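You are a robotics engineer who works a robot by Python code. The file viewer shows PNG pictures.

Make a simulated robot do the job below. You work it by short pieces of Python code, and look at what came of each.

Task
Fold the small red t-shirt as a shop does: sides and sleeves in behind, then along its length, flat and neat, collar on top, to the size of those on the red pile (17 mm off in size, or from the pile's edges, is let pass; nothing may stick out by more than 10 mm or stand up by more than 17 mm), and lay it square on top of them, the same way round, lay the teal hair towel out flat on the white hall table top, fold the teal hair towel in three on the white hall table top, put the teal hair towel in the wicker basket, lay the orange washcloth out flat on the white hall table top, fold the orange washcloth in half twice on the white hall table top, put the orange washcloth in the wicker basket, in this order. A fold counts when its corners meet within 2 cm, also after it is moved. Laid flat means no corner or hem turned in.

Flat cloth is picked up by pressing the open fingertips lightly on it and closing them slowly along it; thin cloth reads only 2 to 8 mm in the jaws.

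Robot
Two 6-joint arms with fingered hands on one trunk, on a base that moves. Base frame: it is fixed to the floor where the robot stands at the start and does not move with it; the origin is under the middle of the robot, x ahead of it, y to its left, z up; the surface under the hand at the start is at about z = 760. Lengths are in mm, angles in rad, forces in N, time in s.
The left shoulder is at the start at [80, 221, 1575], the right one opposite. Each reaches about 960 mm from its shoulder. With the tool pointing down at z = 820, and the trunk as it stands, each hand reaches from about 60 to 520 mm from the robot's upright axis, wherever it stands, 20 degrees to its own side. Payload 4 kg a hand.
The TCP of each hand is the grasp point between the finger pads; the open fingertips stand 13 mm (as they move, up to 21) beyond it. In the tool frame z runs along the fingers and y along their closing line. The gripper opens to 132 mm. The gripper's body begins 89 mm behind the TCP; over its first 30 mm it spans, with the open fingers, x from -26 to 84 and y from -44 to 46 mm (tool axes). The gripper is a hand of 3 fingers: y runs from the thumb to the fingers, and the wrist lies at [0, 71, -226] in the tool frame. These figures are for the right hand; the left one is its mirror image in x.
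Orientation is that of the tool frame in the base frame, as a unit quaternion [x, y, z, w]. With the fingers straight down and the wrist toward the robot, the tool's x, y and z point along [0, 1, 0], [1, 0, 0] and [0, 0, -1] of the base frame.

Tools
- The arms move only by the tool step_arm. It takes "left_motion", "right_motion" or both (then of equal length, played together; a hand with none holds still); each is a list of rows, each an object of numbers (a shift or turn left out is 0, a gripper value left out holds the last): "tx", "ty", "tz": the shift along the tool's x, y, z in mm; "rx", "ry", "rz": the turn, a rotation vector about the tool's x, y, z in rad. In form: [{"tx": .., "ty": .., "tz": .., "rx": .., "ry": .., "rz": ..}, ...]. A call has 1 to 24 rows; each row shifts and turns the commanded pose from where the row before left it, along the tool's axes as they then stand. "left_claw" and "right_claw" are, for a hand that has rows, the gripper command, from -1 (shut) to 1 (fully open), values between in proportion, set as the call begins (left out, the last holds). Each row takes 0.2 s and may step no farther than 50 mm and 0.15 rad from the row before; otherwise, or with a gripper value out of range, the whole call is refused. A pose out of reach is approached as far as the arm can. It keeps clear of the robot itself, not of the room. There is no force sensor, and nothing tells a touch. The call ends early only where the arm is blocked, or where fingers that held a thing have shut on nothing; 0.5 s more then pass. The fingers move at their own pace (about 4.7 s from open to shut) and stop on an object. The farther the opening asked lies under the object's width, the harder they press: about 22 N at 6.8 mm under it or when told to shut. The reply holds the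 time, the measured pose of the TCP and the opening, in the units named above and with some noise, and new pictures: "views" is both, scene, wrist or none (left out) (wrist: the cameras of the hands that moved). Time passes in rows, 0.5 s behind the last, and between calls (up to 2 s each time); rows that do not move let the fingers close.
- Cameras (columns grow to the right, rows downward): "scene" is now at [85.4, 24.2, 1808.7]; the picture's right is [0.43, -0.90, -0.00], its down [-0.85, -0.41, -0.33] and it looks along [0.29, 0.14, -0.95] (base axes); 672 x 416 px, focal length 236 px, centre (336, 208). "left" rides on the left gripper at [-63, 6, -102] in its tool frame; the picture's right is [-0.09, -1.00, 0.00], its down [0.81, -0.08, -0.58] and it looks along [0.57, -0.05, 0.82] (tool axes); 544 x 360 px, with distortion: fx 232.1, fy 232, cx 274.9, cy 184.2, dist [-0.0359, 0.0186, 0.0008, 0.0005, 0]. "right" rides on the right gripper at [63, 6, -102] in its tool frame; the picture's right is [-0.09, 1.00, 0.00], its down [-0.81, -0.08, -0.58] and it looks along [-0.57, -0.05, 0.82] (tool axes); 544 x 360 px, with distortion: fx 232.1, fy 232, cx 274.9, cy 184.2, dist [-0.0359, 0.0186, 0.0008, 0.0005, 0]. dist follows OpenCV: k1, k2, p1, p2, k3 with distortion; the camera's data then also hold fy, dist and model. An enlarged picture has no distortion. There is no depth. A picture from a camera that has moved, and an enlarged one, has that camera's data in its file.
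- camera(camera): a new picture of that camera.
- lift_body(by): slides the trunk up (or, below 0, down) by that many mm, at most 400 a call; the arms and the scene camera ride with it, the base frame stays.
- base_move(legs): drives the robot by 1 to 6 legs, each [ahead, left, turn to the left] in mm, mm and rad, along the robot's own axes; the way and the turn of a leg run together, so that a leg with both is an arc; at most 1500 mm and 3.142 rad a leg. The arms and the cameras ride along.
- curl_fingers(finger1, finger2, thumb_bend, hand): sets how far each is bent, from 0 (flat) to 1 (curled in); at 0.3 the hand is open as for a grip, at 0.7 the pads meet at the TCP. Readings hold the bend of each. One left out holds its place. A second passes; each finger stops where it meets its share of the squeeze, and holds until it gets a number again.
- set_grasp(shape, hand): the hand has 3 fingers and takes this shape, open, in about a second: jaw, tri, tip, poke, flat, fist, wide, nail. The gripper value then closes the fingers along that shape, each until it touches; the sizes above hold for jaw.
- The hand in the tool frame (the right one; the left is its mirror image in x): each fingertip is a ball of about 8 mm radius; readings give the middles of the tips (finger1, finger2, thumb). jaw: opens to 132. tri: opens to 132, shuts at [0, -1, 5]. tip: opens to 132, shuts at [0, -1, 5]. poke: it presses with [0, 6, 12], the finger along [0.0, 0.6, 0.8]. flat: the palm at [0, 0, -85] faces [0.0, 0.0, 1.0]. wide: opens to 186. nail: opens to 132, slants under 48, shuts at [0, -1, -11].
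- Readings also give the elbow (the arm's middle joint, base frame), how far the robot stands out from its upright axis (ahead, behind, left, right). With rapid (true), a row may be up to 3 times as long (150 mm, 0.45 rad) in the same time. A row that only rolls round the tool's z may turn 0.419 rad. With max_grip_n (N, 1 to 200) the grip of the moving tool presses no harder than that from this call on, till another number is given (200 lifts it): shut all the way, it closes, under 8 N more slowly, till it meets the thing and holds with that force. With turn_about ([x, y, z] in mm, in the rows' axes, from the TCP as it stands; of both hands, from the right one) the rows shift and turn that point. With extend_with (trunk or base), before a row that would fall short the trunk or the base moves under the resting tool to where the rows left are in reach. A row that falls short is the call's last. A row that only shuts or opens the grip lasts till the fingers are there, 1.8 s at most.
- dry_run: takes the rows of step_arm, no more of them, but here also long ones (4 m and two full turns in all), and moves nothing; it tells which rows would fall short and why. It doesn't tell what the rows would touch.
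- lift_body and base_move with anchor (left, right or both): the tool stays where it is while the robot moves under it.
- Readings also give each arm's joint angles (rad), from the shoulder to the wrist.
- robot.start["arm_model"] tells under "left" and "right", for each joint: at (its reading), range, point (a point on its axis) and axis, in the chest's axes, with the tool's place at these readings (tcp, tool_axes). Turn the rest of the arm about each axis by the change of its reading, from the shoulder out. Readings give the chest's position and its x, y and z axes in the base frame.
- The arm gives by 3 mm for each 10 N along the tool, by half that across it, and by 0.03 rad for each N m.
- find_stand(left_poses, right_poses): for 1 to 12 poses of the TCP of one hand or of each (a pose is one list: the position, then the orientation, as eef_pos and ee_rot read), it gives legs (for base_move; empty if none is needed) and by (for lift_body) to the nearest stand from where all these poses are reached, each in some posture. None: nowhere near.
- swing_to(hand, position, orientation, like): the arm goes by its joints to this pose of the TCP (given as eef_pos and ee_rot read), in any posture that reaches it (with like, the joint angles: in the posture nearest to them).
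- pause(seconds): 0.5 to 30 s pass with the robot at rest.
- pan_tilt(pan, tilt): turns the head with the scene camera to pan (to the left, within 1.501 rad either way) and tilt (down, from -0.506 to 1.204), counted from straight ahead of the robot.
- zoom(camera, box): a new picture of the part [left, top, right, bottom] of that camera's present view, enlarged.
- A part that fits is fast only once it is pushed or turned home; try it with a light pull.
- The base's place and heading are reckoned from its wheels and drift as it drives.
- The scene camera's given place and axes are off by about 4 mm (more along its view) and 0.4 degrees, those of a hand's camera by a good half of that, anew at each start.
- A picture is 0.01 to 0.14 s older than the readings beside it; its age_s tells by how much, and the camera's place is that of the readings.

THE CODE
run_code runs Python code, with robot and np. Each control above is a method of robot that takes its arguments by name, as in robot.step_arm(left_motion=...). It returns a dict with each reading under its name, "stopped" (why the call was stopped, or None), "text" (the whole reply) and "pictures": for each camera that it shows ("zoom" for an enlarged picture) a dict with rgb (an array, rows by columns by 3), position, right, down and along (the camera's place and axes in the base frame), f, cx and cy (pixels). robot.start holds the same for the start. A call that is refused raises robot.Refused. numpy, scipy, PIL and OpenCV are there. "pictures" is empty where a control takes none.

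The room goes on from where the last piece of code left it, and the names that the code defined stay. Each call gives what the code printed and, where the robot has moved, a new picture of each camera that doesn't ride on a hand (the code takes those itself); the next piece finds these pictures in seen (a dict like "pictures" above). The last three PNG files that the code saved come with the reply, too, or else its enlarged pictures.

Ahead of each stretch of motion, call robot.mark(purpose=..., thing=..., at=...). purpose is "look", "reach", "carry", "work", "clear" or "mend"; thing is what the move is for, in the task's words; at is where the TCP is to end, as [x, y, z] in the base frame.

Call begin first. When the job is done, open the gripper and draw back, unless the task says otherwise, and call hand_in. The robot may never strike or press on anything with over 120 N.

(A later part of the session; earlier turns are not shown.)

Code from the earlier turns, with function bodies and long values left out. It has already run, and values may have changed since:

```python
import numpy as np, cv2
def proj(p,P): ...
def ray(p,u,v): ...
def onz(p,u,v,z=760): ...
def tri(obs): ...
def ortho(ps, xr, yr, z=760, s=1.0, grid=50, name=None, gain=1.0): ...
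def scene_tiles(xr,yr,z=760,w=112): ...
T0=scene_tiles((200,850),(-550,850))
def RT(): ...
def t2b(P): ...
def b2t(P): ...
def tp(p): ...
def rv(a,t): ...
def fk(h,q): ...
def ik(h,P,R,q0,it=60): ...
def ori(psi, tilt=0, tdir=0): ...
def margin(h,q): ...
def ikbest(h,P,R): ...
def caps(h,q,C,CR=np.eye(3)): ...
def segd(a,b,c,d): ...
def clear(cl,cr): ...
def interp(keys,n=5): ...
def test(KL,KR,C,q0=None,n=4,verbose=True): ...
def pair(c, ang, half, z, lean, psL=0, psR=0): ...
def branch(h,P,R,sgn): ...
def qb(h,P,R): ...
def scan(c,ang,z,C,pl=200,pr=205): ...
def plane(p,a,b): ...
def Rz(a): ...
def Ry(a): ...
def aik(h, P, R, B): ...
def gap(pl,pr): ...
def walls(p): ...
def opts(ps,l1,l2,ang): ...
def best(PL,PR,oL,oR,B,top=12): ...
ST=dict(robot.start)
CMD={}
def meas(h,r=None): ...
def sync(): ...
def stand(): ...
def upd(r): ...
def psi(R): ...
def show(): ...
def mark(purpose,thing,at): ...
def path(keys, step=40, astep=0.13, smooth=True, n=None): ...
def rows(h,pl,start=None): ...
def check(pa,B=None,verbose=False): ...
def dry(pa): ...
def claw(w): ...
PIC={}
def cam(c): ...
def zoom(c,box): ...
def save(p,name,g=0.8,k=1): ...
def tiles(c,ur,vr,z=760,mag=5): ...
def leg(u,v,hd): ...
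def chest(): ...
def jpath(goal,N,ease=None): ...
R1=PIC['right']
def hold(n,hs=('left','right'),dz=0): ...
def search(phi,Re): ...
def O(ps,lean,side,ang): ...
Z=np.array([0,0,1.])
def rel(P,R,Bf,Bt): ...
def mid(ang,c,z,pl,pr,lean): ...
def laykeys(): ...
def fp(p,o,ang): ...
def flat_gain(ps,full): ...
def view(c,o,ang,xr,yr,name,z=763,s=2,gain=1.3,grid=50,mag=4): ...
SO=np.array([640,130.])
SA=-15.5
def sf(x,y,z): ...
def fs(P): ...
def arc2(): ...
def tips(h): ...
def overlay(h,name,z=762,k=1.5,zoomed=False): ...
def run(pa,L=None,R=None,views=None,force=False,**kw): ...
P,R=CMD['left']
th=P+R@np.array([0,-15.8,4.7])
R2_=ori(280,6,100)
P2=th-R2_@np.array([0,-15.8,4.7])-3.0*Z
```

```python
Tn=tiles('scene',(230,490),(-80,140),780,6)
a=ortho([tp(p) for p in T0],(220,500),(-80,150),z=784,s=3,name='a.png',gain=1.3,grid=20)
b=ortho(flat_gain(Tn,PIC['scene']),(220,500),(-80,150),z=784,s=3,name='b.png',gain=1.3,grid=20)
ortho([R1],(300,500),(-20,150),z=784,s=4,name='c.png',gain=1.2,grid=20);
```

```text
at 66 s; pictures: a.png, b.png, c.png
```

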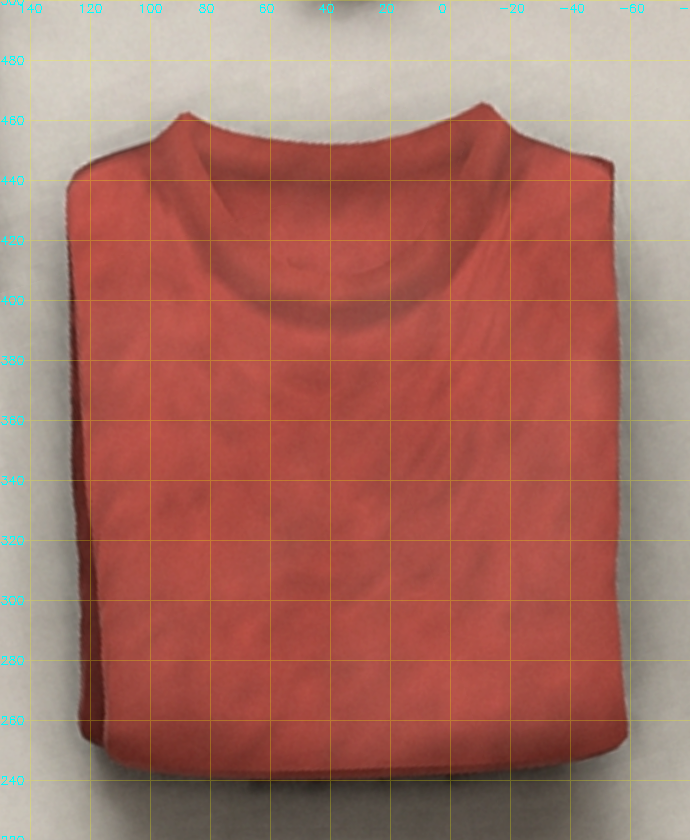

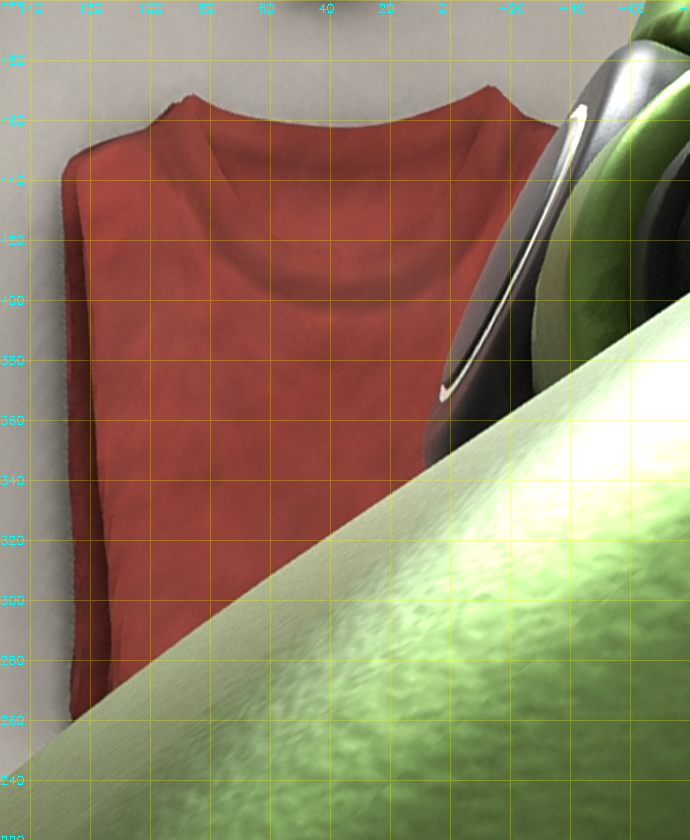

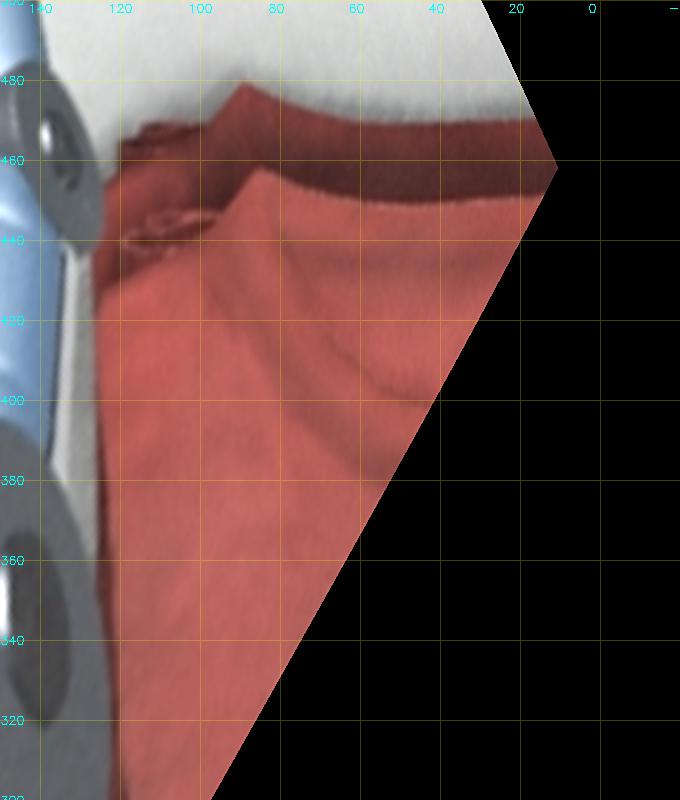

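```python
mark('clear','small red t-shirt',CMD['left'][0]+90*Z)
upd(robot.lift_body(by=90));sync()
B3=(0,280,0,1500)
gl=rel([322,378,885],ori(172),B3,stand());gr=rel([292,228,885],ori(165),B3,stand())
pa=jpath({'left':gl,'right':gr},20);res=check(pa,verbose=True)
for h in pa: print(h,np.array([p for p,_ in pa[h]])[::3].round().tolist(),max(np.linalg.norm([x['rx'],x['ry'],x['rz']]) for x in rows(h,pa[h])))
view('scene',SO,SA,(-460,80),(-60,260),'s.png',z=766,s=2.2);view('left',SO,SA,(-420,-100),(-50,210),'z.png',s=3,z=770);
```

```text
rows 20 margin L 0.32@0 R 0.04@0 gap 40@18 wall 136@19 jump 0.07 0.17
0 [-0.91, 0.29, 1.22, -0.54, -1.69, -1.26] 0.32 [1.0, 0.09, 1.81, 1.04, -1.97, 1.33] 0.04 167 214
1 [-0.89, 0.25, 1.26, -0.53, -1.65, -1.33] 0.36 [0.9, 0.07, 1.82, 0.96, -1.94, 1.16] 0.07 167 217
2 [-0.87, 0.2, 1.3, -0.52, -1.61, -1.4] 0.40 [0.8, 0.04, 1.83, 0.87, -1.9, 0.99] 0.10 168 217
3 [-0.85, 0.16, 1.35, -0.51, -1.57, -1.47] 0.43 [0.7, 0.01, 1.84, 0.78, -1.87, 0.82] 0.14 171 217
4 [-0.84, 0.12, 1.39, -0.5, -1.53, -1.54] 0.47 [0.6, -0.01, 1.85, 0.69, -1.84, 0.65] 0.17 176 216
5 [-0.82, 0.08, 1.43, -0.49, -1.49, -1.61] 0.51 [0.5, -0.04, 1.86, 0.6, -1.8, 0.49] 0.20 172 212
6 [-0.8, 0.04, 1.48, -0.48, -1.45, -1.68] 0.55 [0.4, -0.06, 1.86, 0.51, -1.77, 0.32] 0.24 164 210
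7 [-0.78, 0.0, 1.52, -0.47, -1.41, -1.75] 0.59 [0.29, -0.09, 1.87, 0.42, -1.74, 0.15] 0.27 146 207
8 [-0.77, -0.04, 1.56, -0.46, -1.37, -1.82] 0.63 [0.19, -0.12, 1.88, 0.33, -1.7, -0.02] 0.30 123 206
9 [-0.75, -0.08, 1.61, -0.45, -1.33, -1.89] 0.67 [0.09, -0.14, 1.89, 0.24, -1.67, -0.19] 0.34 99 203
10 [-0.73, -0.12, 1.65, -0.44, -1.3, -1.96] 0.71 [-0.01, -0.17, 1.9, 0.15, -1.64, -0.36] 0.37 78 197
11 [-0.72, -0.16, 1.69, -0.43, -1.26, -2.03] 0.75 [-0.11, -0.19, 1.91, 0.06, -1.6, -0.53] 0.40 62 188
12 [-0.7, -0.2, 1.74, -0.42, -1.22, -2.1] 0.79 [-0.21, -0.22, 1.92, -0.03, -1.57, -0.7] 0.44 57 180
13 [-0.68, -0.24, 1.78, -0.41, -1.18, -2.17] 0.78 [-0.31, -0.24, 1.93, -0.12, -1.54, -0.87] 0.47 61 172
14 [-0.66, -0.28, 1.82, -0.4, -1.14, -2.24] 0.74 [-0.41, -0.27, 1.94, -0.21, -1.51, -1.04] 0.50 55 165
15 [-0.65, -0.32, 1.87, -0.39, -1.1, -2.31] 0.69 [-0.52, -0.29, 1.95, -0.3, -1.47, -1.21] 0.53 50 158
16 [-0.63, -0.36, 1.91, -0.38, -1.06, -2.38] 0.62 [-0.62, -0.32, 1.96, -0.39, -1.44, -1.38] 0.57 45 152
17 [-0.61, -0.4, 1.95, -0.37, -1.02, -2.45] 0.55 [-0.72, -0.34, 1.97, -0.48, -1.41, -1.55] 0.60 40 146
18 [-0.59, -0.44, 2.0, -0.36, -0.98, -2.52] 0.48 [-0.82, -0.37, 1.98, -0.57, -1.37, -1.72] 0.59 40 141
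19 [-0.58, -0.48, 2.04, -0.34, -0.94, -2.59] 0.41 [-0.92, -0.4, 1.99, -0.66, -1.34, -1.89] 0.58 44 136
left [[388.0, 329.0, 862.0], [356.0, 347.0, 848.0], [321.0, 367.0, 840.0], [287.0, 386.0, 839.0], [253.0, 406.0, 845.0], [221.0, 425.0, 857.0], [193.0, 444.0, 877.0]] 0.06591388217990282
right [[633.0, 57.0, 1014.0], [641.0, 160.0, 984.0], [605.0, 267.0, 967.0], [522.0, 356.0, 951.0], [409.0, 399.0, 928.0], [308.0, 382.0, 900.0], [260.0, 332.0, 884.0]] 0.29646061096108495
at 67 s; pictures: scene, s.png, z.png
```

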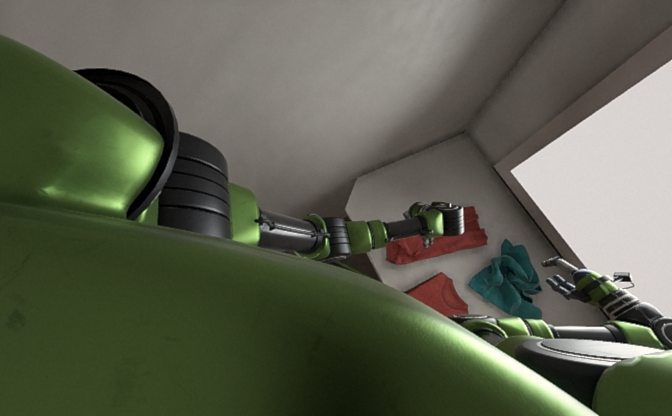

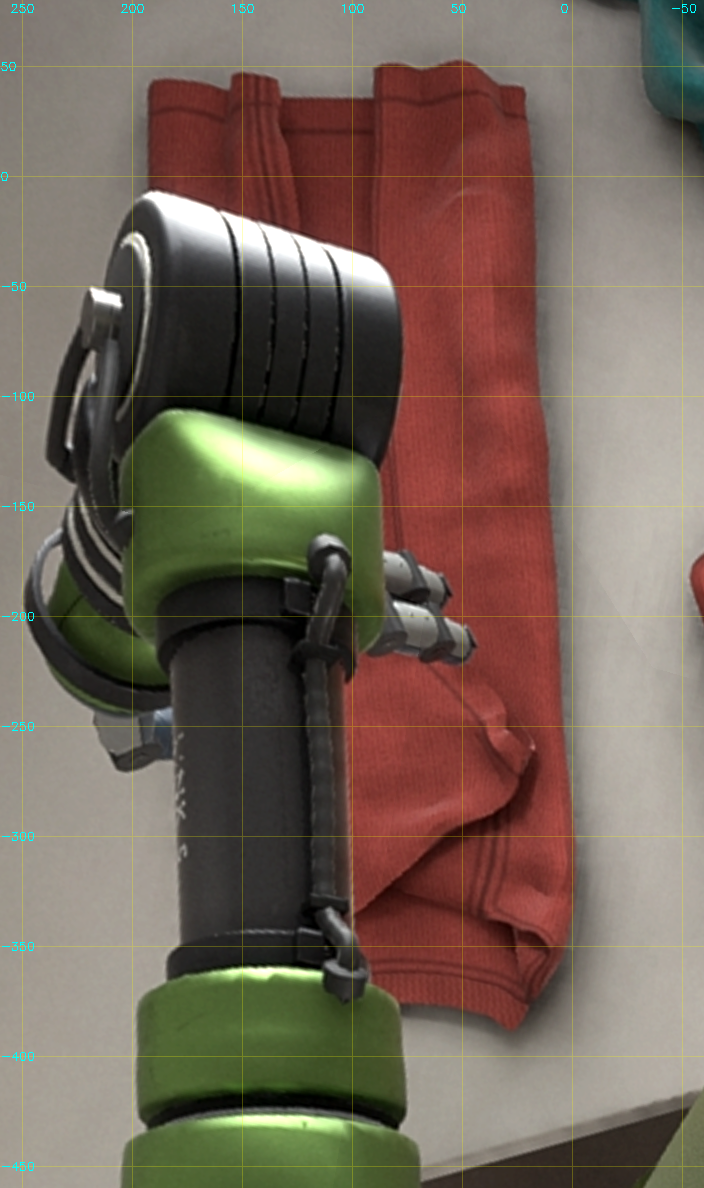

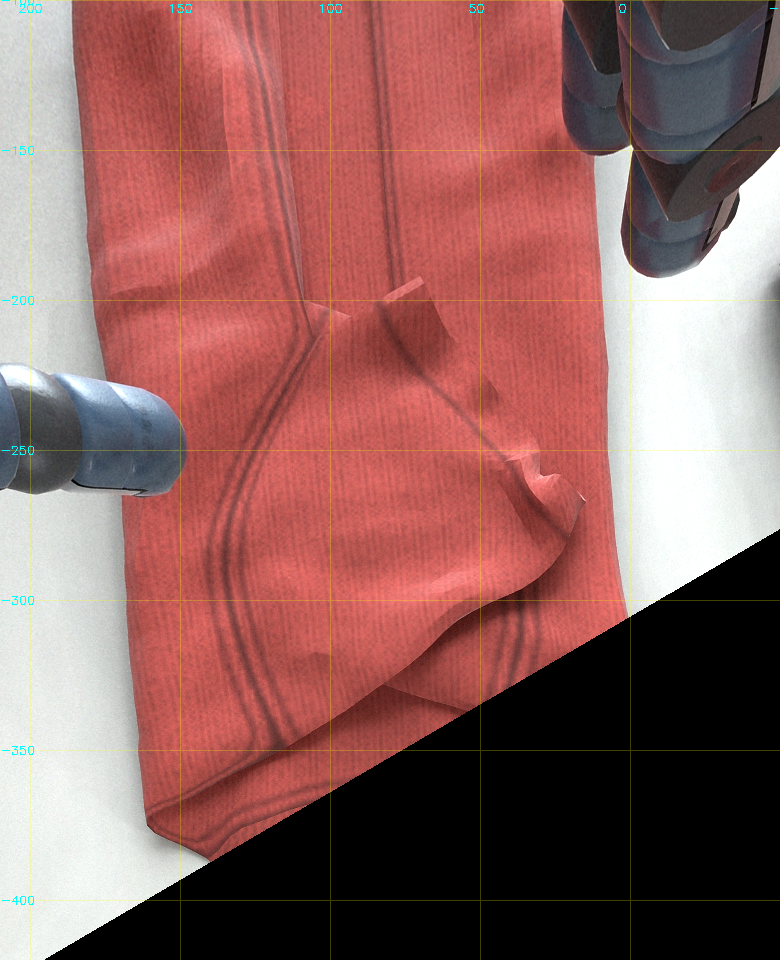

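```python
pa=jpath({'left':gl,'right':gr},24)
pa['left']=[(p+Z*30*np.sin(np.pi*(i+1)/24),R) for i,(p,R) in enumerate(pa['left'])];check(pa)
mark('reach','small red t-shirt',[322,378,885])
if run(pa,L=38,R=38,rapid=True):
    show()
    upd(robot.base_move(legs=[leg(*B3[:3])]));sync();show()
    SO=np.array([640,130.])
    view('left',SO,SA,(-430,-200),(-40,220),'l.png',s=3.5,z=766,grid=20);view('right',SO,SA,(-430,-200),(-40,220),'r.png',s=3.5,z=766,grid=20)
    view('scene',SO,SA,(-460,80),(-60,260),'s.png',z=766,s=2);
```

```text
rows 24 margin L 0.30@0 R 0.03@0 gap 39@21 wall 136@23 jump 0.06 0.14
left [183.4 451.2 885.4] err [-0.6  0.9  0.4] psi 212 rot err 0.002 w 38.4 tips [[-12.3, 27.5, 5.2], [12.1, 27.2, 5.3], [0.5, -27.5, 4.6]] [0.59, 0.59, 0.58]
right [257.7 316.1 885.9] err [0.4 0.1 0.9] psi 205 rot err 0.006 w 39.2 tips [[12.2, 26.8, 4.7], [-11.3, 27.6, 5.4], [-0.6, -28.3, 4.3]] [0.58, 0.59, 0.58]
stand [  -0.   168.4   39.9 1500. ] t 73.4
left [319.7 382.8 885.6] err [0. 0. 0.] psi 172 rot err 0.000 w 38.4 tips [[-12.3, 27.5, 5.2], [12.1, 27.2, 5.3], [0.5, -27.5, 4.6]] [0.59, 0.59, 0.58]
right [290.2 231.4 885.5] err [0. 0. 0.] psi 165 rot err 0.000 w 39.2 tips [[12.2, 26.8, 4.7], [-11.3, 27.6, 5.4], [-0.6, -28.3, 4.3]] [0.58, 0.59, 0.58]
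stand [  -3.7  283.2   -0.1 1500. ] t 75.8
at 76 s; pictures: scene, l.png, r.png, s.png
```

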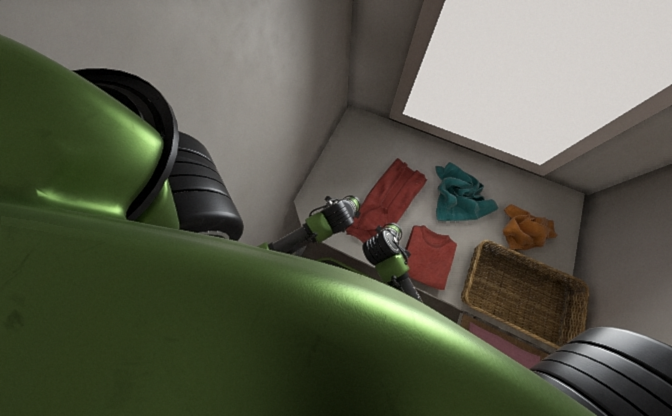

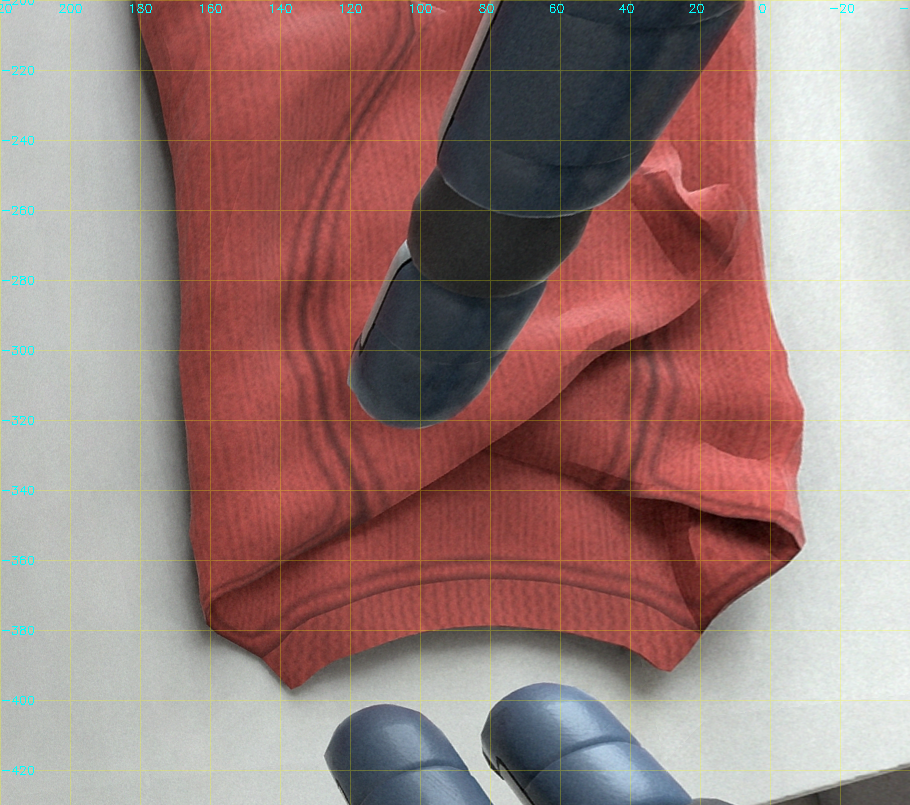

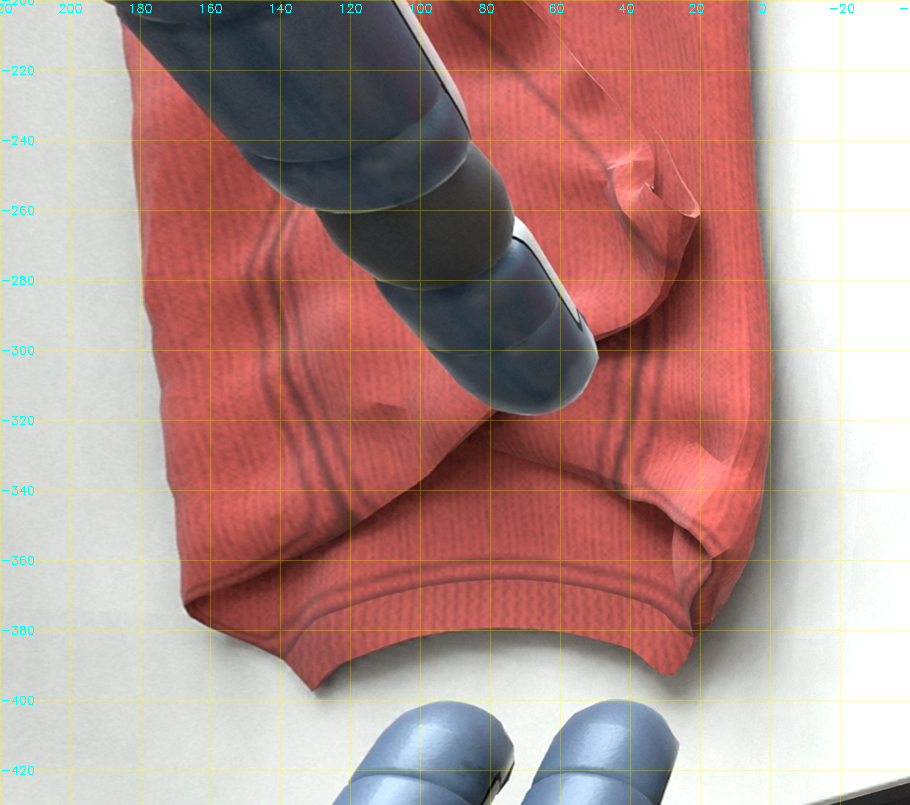

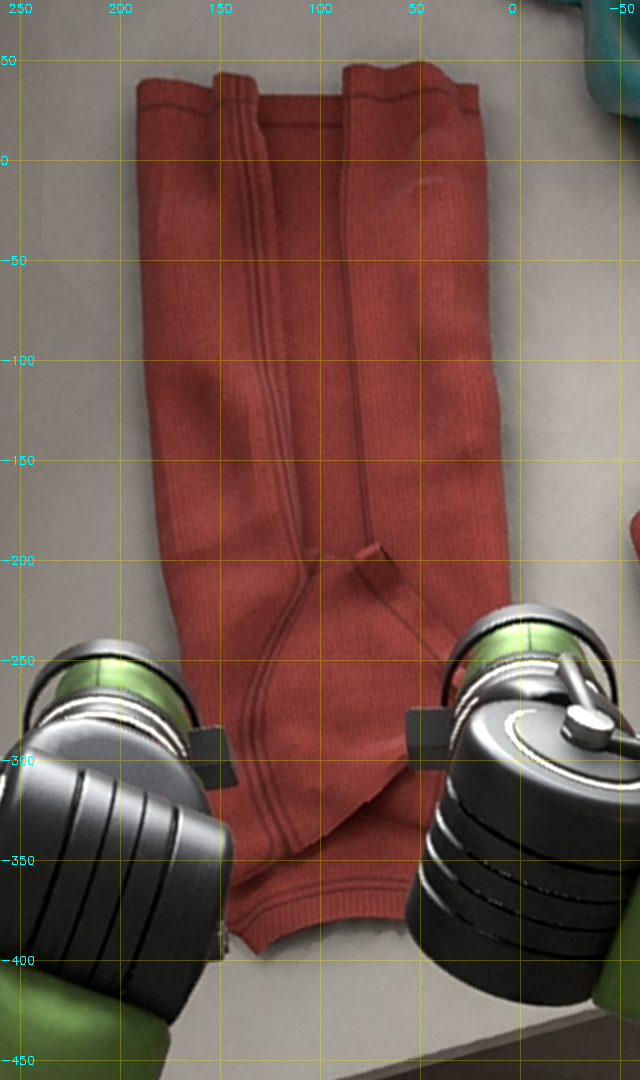

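```python
RL=ori(165,4,165);RR=ori(164.5,4,164.5)
gL=(sf(-375,150,776),RL);gR=(sf(-371,14,776),RR)
pa=path({'left':[(sf(-376,152,815),ori(167,3,165)),(gL[0]+14*Z,RL)],'right':[(sf(-373,12,815),ori(165,3,165)),(gR[0]+14*Z,RR)]},step=24);check(pa)
mark('reach','small red t-shirt',gL[0])
run(pa,L=43,R=46,views='wrist');show();overlay('left','l.png',765);overlay('right','r.png',765)
for h in('left','right'):print(h,[fs(t).round(1).tolist() for t in tips(h)])
```

```text
rows 5 margin L 0.42@0 R 0.64@0 gap 35@4 wall 14@1 jump 0.07 0.08
left [319.  374.7 790.5] err [ 0.3 -0.   0.5] psi 165 rot err 0.003 w 43.1 tips [[-12.3, 28.5, 4.9], [11.9, 30.0, 4.2], [-0.2, -30.7, 4.7]] [0.57, 0.57, 0.57]
right [286.4 242.8 790. ] err [0.2 0.1 0. ] psi 164 rot err 0.003 w 46.5 tips [[12.2, 31.0, 4.8], [-11.8, 31.0, 4.6], [-0.3, -31.3, 4.4]] [0.56, 0.56, 0.56]
stand [  -3.6  283.3   -0.1 1500. ] t 77.4
left [[-402.9, 162.1, 783.6], [-404.2, 137.9, 784.3], [-343.7, 150.5, 787.9]]
right [[-401.5, 2.0, 783.1], [-401.4, 26.0, 783.3], [-339.3, 14.4, 787.7]]
at 77 s; pictures: scene, l.png, r.png
```

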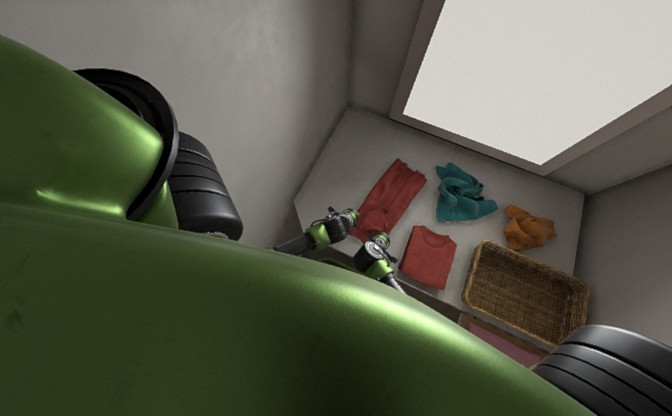

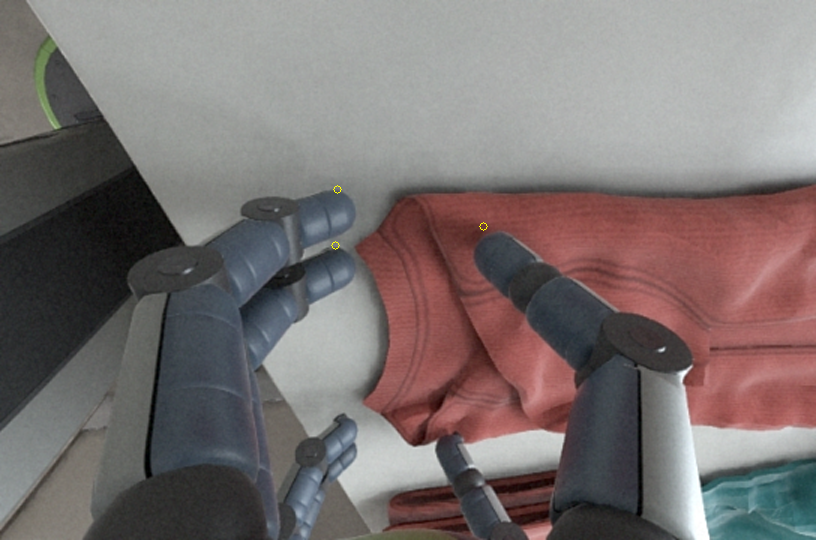

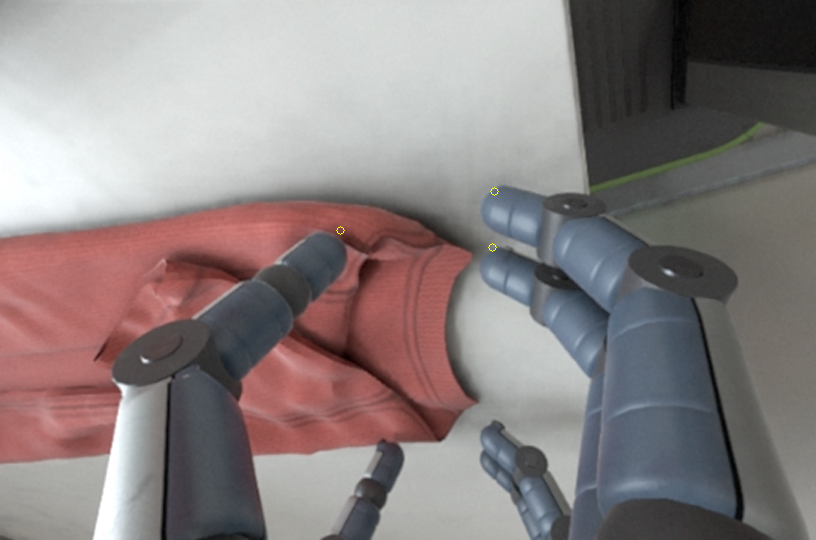

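```python
print(ST['stands out'],b2t(ST['left_elbow']))
run(path({'left':[gL],'right':[gR]},n=3));show()
pa=path({'left':[(sf(-358,150,775),ori(165,2,165))],'right':[(sf(-353,14,775),ori(164.5,2,165))]},n=7)
for h in pa: pa[h]+= [pa[h][-1]]*2
run(pa,L=0,R=0,views='wrist');show()
save(PIC['left'],'l.png',k=1.5);save(PIC['right'],'r.png',k=1.5)
a=zoom('left',[215,95,345,215]);b=zoom('right',[215,95,345,215]);save(np.concatenate([a['rgb'],b['rgb']],1),'z.png',g=0.7,k=1.3)
```

```text
[390.0, 290.0, 370.0, 370.0] [ -26.9  576.2 1145. ]
left [318.6 374.8 776.5] err [-0.1  0.   0.5] psi 165 rot err 0.003 w 43.1 tips [[-12.3, 28.5, 4.9], [11.9, 30.0, 4.2], [-0.2, -30.7, 4.7]] [0.57, 0.57, 0.57]
right [286.7 242.9 776.6] err [0.4 0.3 0.6] psi 164 rot err 0.002 w 46.5 tips [[12.2, 31.0, 4.8], [-11.8, 31.0, 4.6], [-0.3, -31.3, 4.4]] [0.56, 0.56, 0.56]
stand [  -3.6  283.3   -0.1 1500.1] t 78.5
left [335.6 370.5 776.7] err [0.5 0.3 1.7] psi 165 rot err 0.005 w 0.0 tips [[-12.0, 3.2, 4.5], [11.7, 6.1, 6.4], [0.1, -9.8, 3.2]] [0.72, 0.71, 0.69]
right [304.3 238.6 776.6] err [0.8 0.8 1.6] psi 164 rot err 0.004 w 0.0 tips [[11.8, 3.2, 4.6], [-12.2, 4.0, 4.8], [0.5, -11.0, 3.5]] [0.72, 0.71, 0.68]
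stand [  -3.6  283.3   -0.1 1500. ] t 80.9
at 81 s; pictures: scene, l.png, r.png, z.png
```

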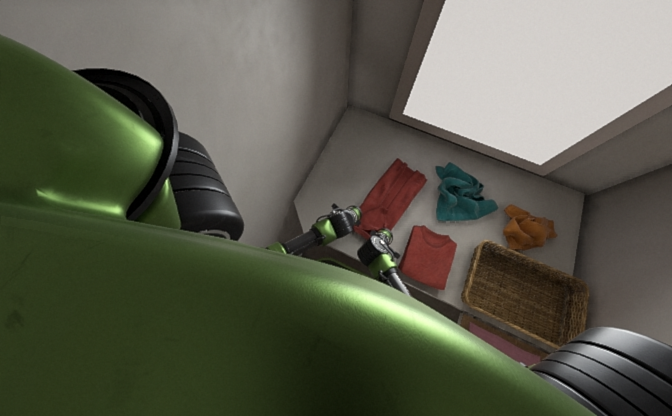

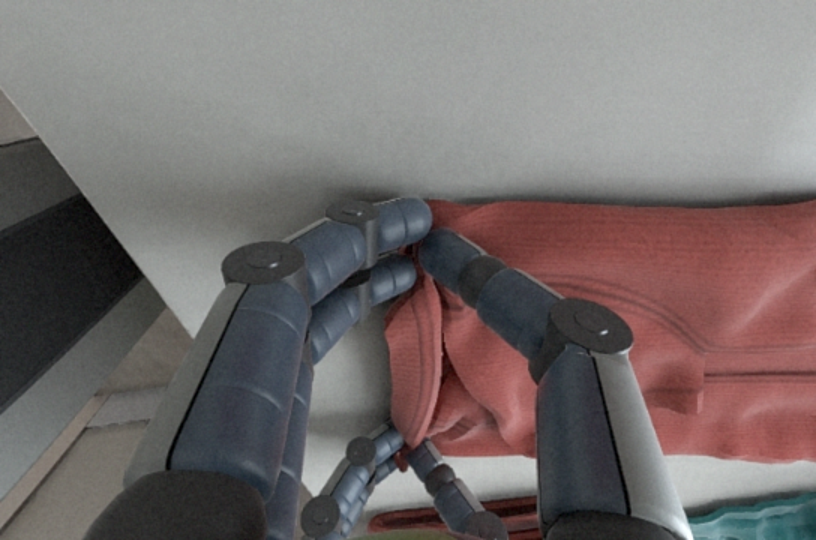

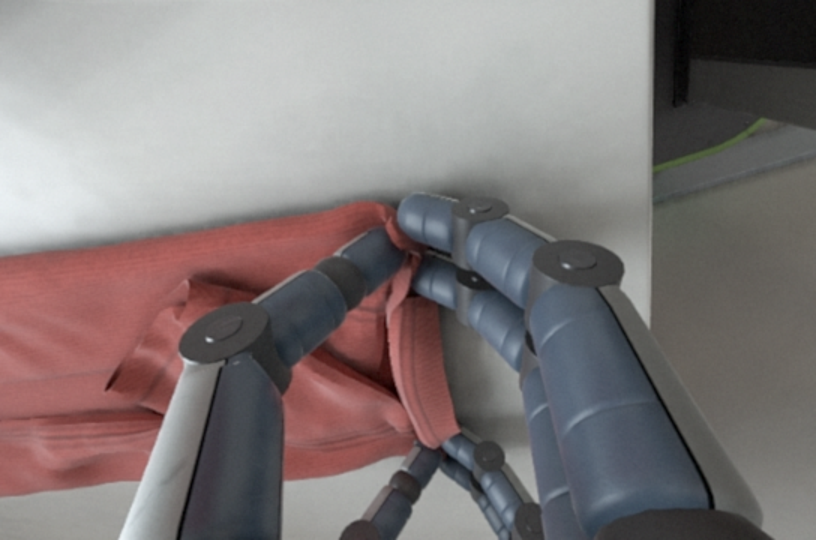

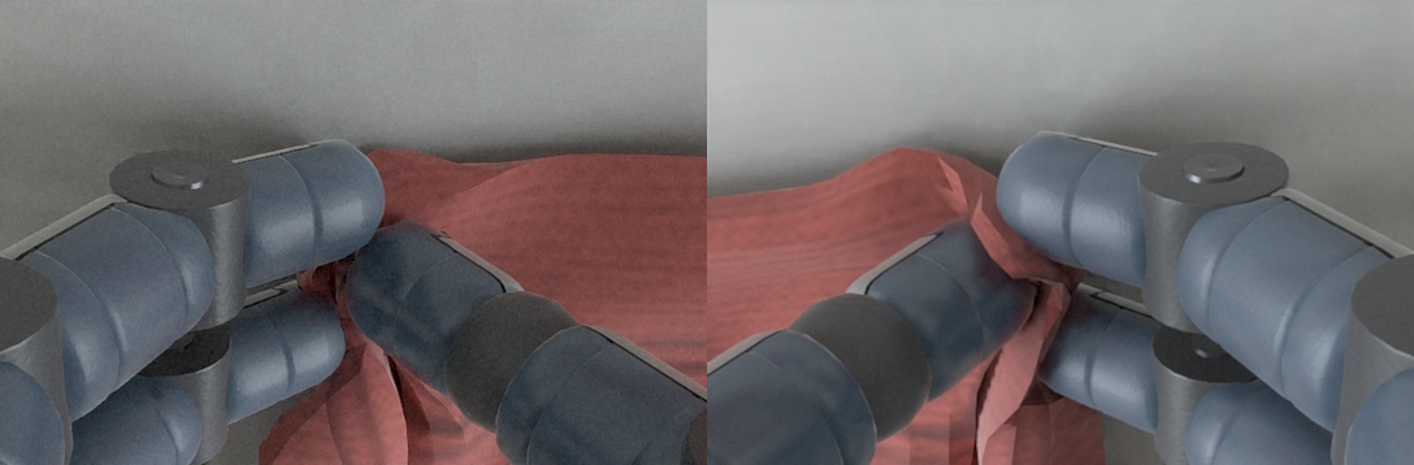

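```python
mark('carry','small red t-shirt',sf(-320,150,850))
pa=path({'left':[(sf(-355,150,795),ori(165)),(sf(-325,151,855),ori(166))],'right':[(sf(-350,14,795),ori(164.5)),(sf(-320,15,855),ori(164.5))]},step=14);check(pa)
run(pa,views='wrist');show();print(ST['stands out'])
save(PIC['left'],'l.png',k=1.5);save(PIC['right'],'r.png',k=1.5)
a=zoom('left',[205,95,355,235]);b=zoom('right',[205,95,355,235]);save(np.concatenate([a['rgb'],b['rgb']],1),'z.png',g=0.7,k=1.3)
```

```text
rows 7 margin L 0.21@6 R 0.73@6 gap 34@6 wall 37@0 jump 0.05 0.05
left [367.2 362.9 854.7] err [ 0.   0.6 -0.3] psi 166 rot err 0.003 w 0.0 tips [[-11.8, 3.5, 4.3], [12.3, 5.2, 5.9], [0.1, -8.6, 2.7]] [0.72, 0.71, 0.69]
right [336.7 230.4 854.8] err [ 1.   0.4 -0.2] psi 164 rot err 0.005 w 0.0 tips [[12.0, 2.7, 5.0], [-12.2, 4.0, 4.8], [0.1, -10.2, 2.7]] [0.72, 0.72, 0.68]
stand [  -3.6  283.3   -0.1 1500. ] t 83.3
[430.0, 290.0, 330.0, 350.0]
at 85 s; pictures: scene, l.png, r.png, z.png
```

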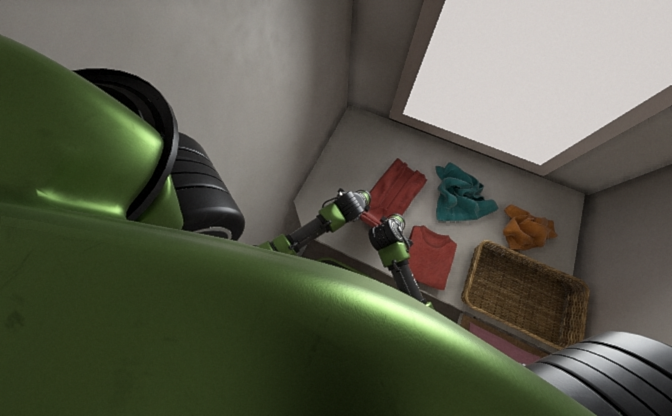

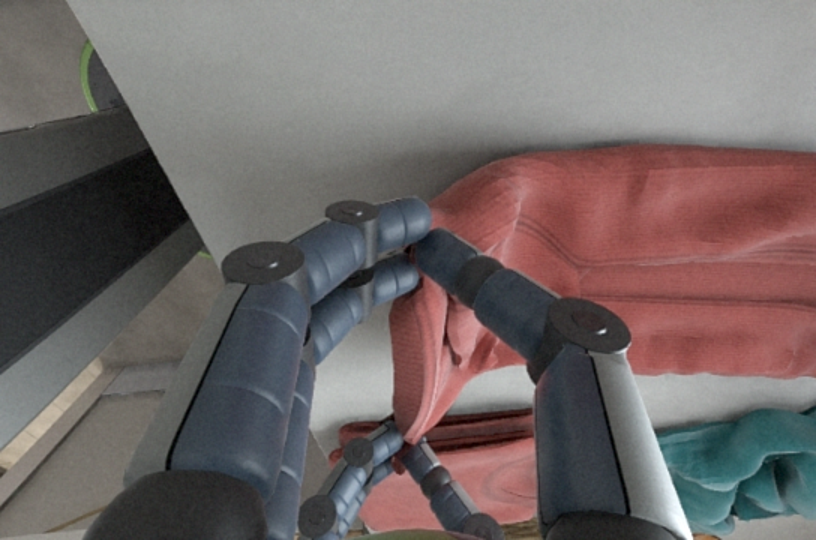

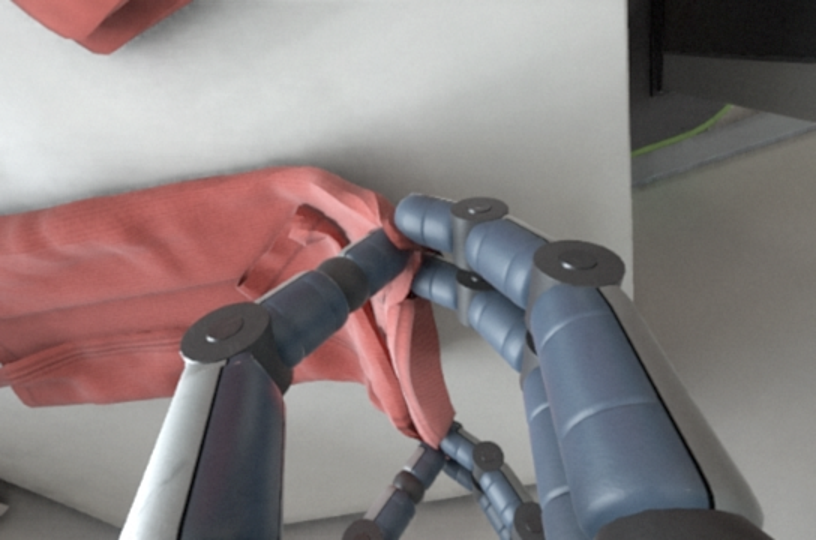

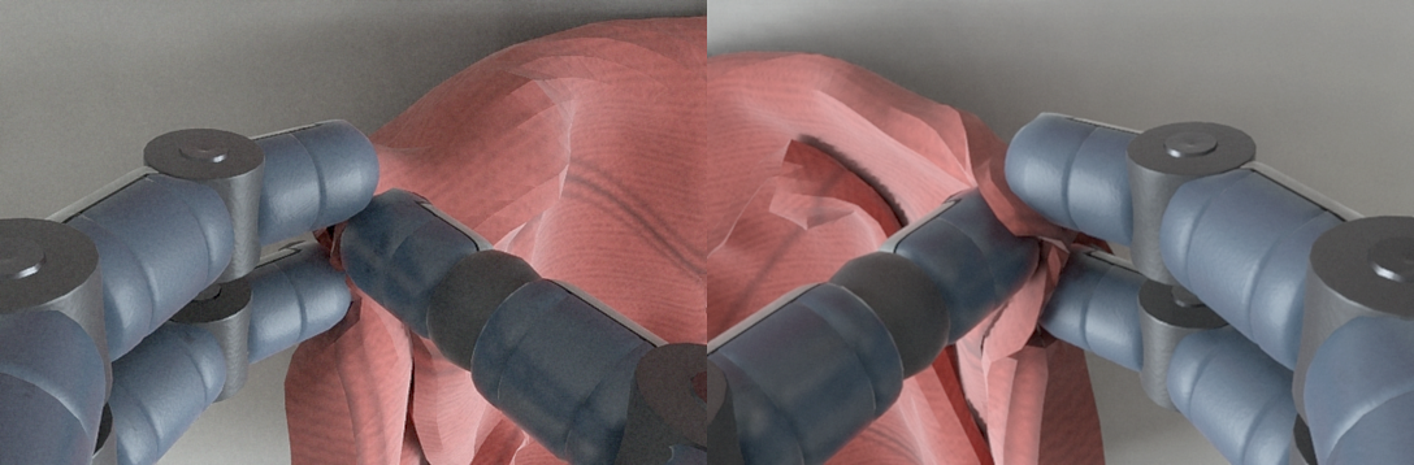

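```python
HW=68
def duo(u,v,z,ang=0,lean=0,sk=0,hw=None):
    hw=hw or HW;d=np.array([-np.sin(np.radians(ang)),np.cos(np.radians(ang)),0])*hw;c=np.array([u,v,z],float)
    return (c+d,ori(180+ang+sk,lean,ang)),(c-d,ori(180+ang-sk,lean,ang))
def dpath(ks,**kw):
    K=[duo(*k) for k in ks];return path({'left':[k[0] for k in K],'right':[k[1] for k in K]},**kw)
up=[(405,281,940,-14,-5,3),(460,268,1070,-10,-15,4),(490,265,1170,-6,-25,5),(490,272,1235,0,-30,5)]
paU=dpath(up,step=26);check(paU);dry(paU)
for cz in(1500,1550):
    B4=(0,45,0,cz);keep=dict(CMD);CMD['left'],CMD['right']=duo(490,34,1235,0,-30,5)
    pb=dpath([(490,34,1190,0,-25,5),(440,34,1160,0,-15,4),(340,34,1085,0,0,3),(250,34,1000,0,20,2),(270,34,965,0,25,2),(350,34,890,0,32,2),(435,34,820,0,42,2)],step=35);check(pb,B4,verbose=cz==1500);CMD.update(keep)
```

```text
rows 17 margin L 0.10@16 R 0.07@16 gap 23@15 wall 51@0 jump 0.06 0.06
every row is in reach
left fingertips at the last pose, as now bent (base frame): [[433.0, 420.0, 1228.0], [437.0, 396.0, 1228.0], [445.0, 411.0, 1237.0]]
right fingertips at the last pose, as now bent (base frame): [[456.0, 261.0, 1229.0], [454.0, 285.0, 1229.0], [466.0, 274.0, 1238.0]]
rows 18 margin L 0.11@4 R 0.07@4 gap 24@0 wall 269@9 jump 0.28 0.28
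0 [-0.6, 0.04, 2.42, -0.6, -1.42, -2.69] 0.15 [-0.54, 0.01, 2.45, -0.55, -1.41, -2.73] 0.12 24 340
1 [-0.59, 0.03, 2.4, -0.56, -1.48, -2.7] 0.17 [-0.53, 0.0, 2.43, -0.51, -1.46, -2.73] 0.13 25 340
2 [-0.62, -0.01, 2.44, -0.54, -1.58, -2.69] 0.13 [-0.56, -0.04, 2.47, -0.5, -1.56, -2.73] 0.10 26 340
3 [-0.65, -0.06, 2.45, -0.53, -1.62, -2.67] 0.11 [-0.59, -0.09, 2.48, -0.48, -1.6, -2.7] 0.08 27 337
4 [-0.68, -0.12, 2.46, -0.51, -1.65, -2.63] 0.11 [-0.61, -0.15, 2.49, -0.47, -1.63, -2.67] 0.07 28 325
5 [-0.7, -0.17, 2.46, -0.49, -1.68, -2.59] 0.11 [-0.64, -0.21, 2.49, -0.45, -1.65, -2.63] 0.08 28 312
6 [-0.73, -0.22, 2.45, -0.46, -1.7, -2.55] 0.12 [-0.66, -0.26, 2.48, -0.42, -1.67, -2.59] 0.09 29 299
7 [-0.75, -0.27, 2.43, -0.41, -1.72, -2.5] 0.13 [-0.69, -0.31, 2.46, -0.38, -1.7, -2.55] 0.10 30 285
8 [-0.77, -0.32, 2.4, -0.35, -1.74, -2.45] 0.16 [-0.71, -0.36, 2.43, -0.33, -1.71, -2.5] 0.13 31 273
9 [-0.76, -0.34, 2.34, -0.28, -1.73, -2.43] 0.22 [-0.69, -0.38, 2.37, -0.26, -1.71, -2.49] 0.19 31 269
10 [-0.69, -0.31, 2.23, -0.21, -1.7, -2.47] 0.31 [-0.63, -0.34, 2.26, -0.19, -1.68, -2.53] 0.31 31 280
11 [-0.61, -0.25, 2.09, -0.16, -1.66, -2.53] 0.35 [-0.55, -0.28, 2.12, -0.15, -1.65, -2.58] 0.36 31 297
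12 [-0.55, -0.18, 1.96, -0.13, -1.62, -2.58] 0.39 [-0.5, -0.21, 1.99, -0.12, -1.61, -2.63] 0.37 31 313
13 [-0.5, -0.11, 1.82, -0.1, -1.58, -2.62] 0.38 [-0.45, -0.13, 1.84, -0.09, -1.57, -2.67] 0.33 31 328
14 [-0.45, -0.02, 1.66, -0.08, -1.53, -2.66] 0.34 [-0.4, -0.04, 1.68, -0.07, -1.53, -2.71] 0.29 31 340
15 [-0.41, 0.08, 1.47, -0.05, -1.49, -2.7] 0.30 [-0.37, 0.06, 1.5, -0.05, -1.49, -2.74] 0.26 31 340
16 [-0.38, 0.19, 1.25, -0.03, -1.43, -2.73] 0.27 [-0.34, 0.17, 1.28, -0.03, -1.44, -2.77] 0.23 31 340
17 [-0.35, 0.34, 0.97, -0.01, -1.34, -2.76] 0.24 [-0.31, 0.31, 1.0, -0.01, -1.35, -2.8] 0.20 31 322
rows 18 margin L 0.06@17 R 0.09@17 gap 24@0 wall 259@9 jump 0.40 0.38
at 85 s; pictures: scene
```

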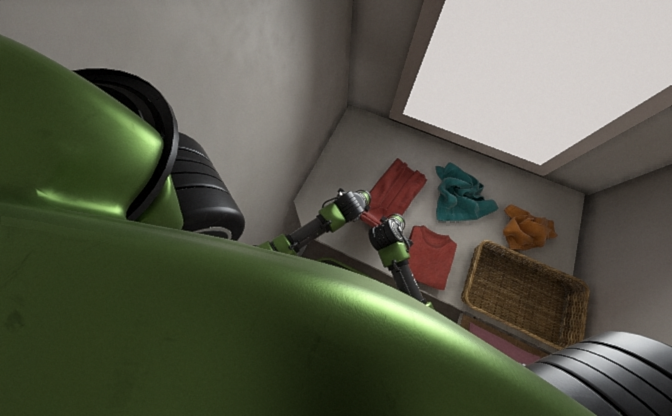

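```python
up=[(405,281,940,-14,-4,3),(460,268,1070,-10,-12,4),(490,265,1170,-6,-18,4),(495,272,1235,0,-22,4)]
paU=dpath(up,step=24);check(paU)
mark('carry','small red t-shirt',[495,102,1235])
if run(paU,views='wrist'):
    show();save(PIC['left'],'l.png',k=1.5);save(PIC['right'],'r.png',k=1.5)
    S=cam('scene');c=proj(S,[495,272,1050]);save(zoom('scene',[c[0]-110,max(0,c[1]-100),c[0]+110,max(0,c[1]-100)+170]),'z.png',k=1.5)
```

```text
rows 18 margin L 0.15@17 R 0.12@17 gap 26@15 wall 51@0 jump 0.05 0.06
left [ 496.2  340.7 1234.4] err [ 1.2  0.7 -0.6] psi 184 rot err 0.002 w 0.0 tips [[-11.9, 3.1, 4.0], [12.3, 5.2, 5.9], [-0.1, -7.7, 3.5]] [0.72, 0.71, 0.69]
right [ 496.8  203.1 1234.7] err [ 1.8 -0.9 -0.3] psi 176 rot err 0.005 w 0.0 tips [[12.0, 2.7, 5.0], [-12.2, 4.0, 4.8], [0.1, -10.2, 2.7]] [0.72, 0.72, 0.68]
stand [  -3.6  283.3   -0.1 1500. ] t 88.9
at 91 s; pictures: scene, l.png, r.png, z.png
```

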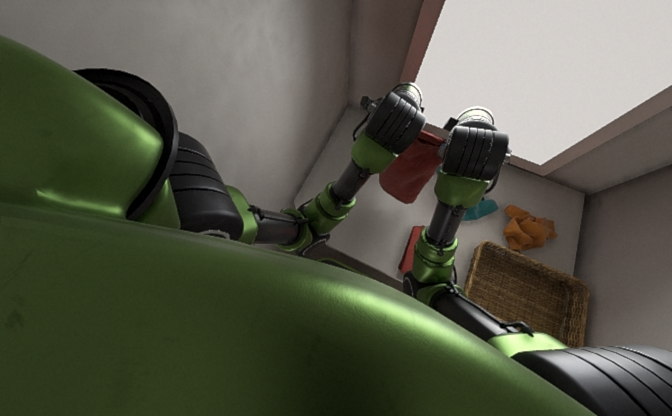

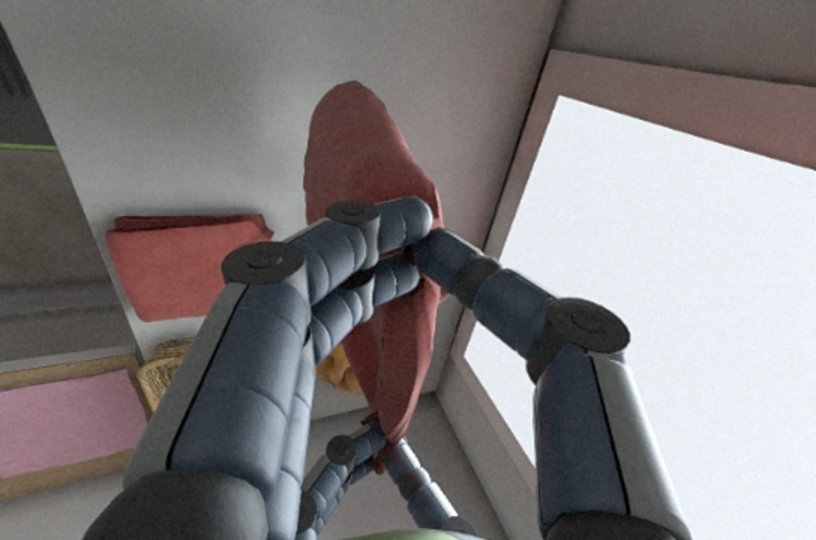

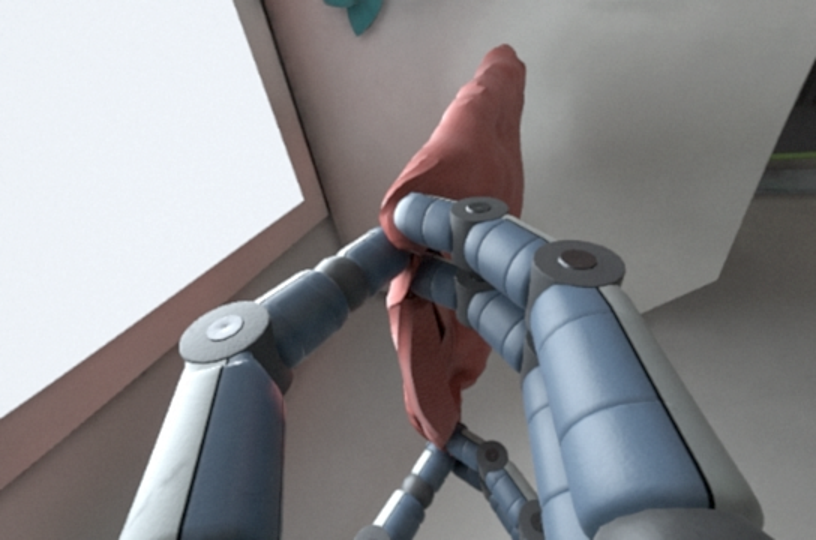

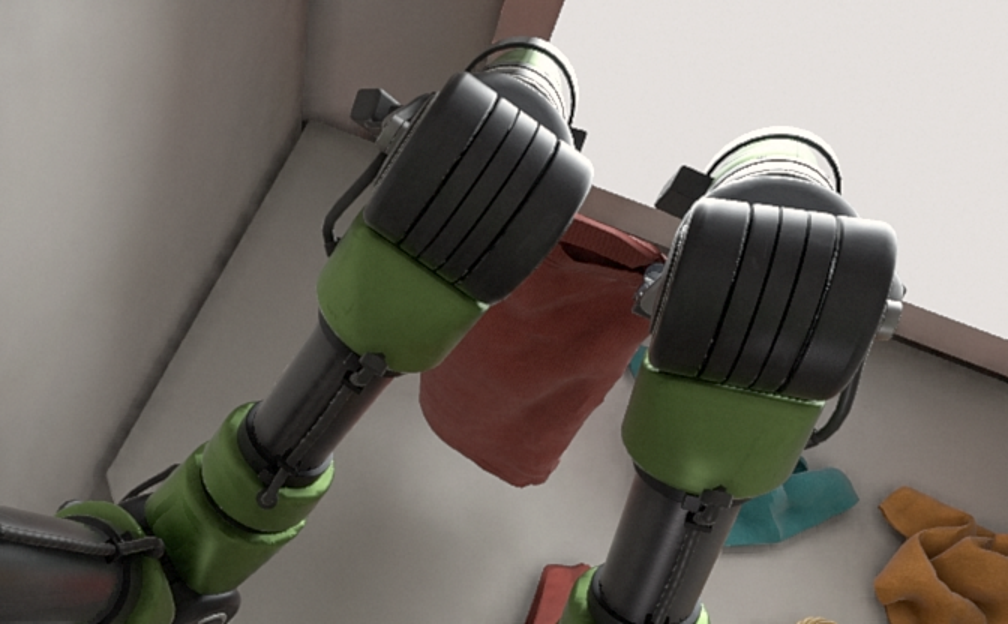

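```python
upd(robot.base_move(legs=[leg(-4,45,0)]));sync();show()
save(cam('left'),'l.png',k=1.5);save(cam('right'),'r.png',k=1.5)
S=cam('scene');c=proj(S,[430,34,900]);save(zoom('scene',[c[0]-70,max(0,c[1]-70),c[0]+90,max(0,c[1]-70)+130]),'z.png',k=1.5)
```

```text
left [ 497.2   99.4 1234.2] err [0. 0. 0.] psi 184 rot err 0.000 w 0.0 tips [[-12.1, 2.7, 3.2], [12.3, 5.2, 5.9], [-0.1, -7.7, 3.5]] [0.72, 0.71, 0.69]
right [ 497.   -38.  1234.5] err [0. 0. 0.] psi 175 rot err 0.000 w 0.0 tips [[12.0, 2.7, 5.0], [-12.2, 4.0, 4.8], [0.1, -10.2, 2.7]] [0.72, 0.72, 0.68]
stand [  -1.9   43.7   -0.3 1500. ] t 94.9
at 97 s; pictures: scene, l.png, r.png, z.png
```

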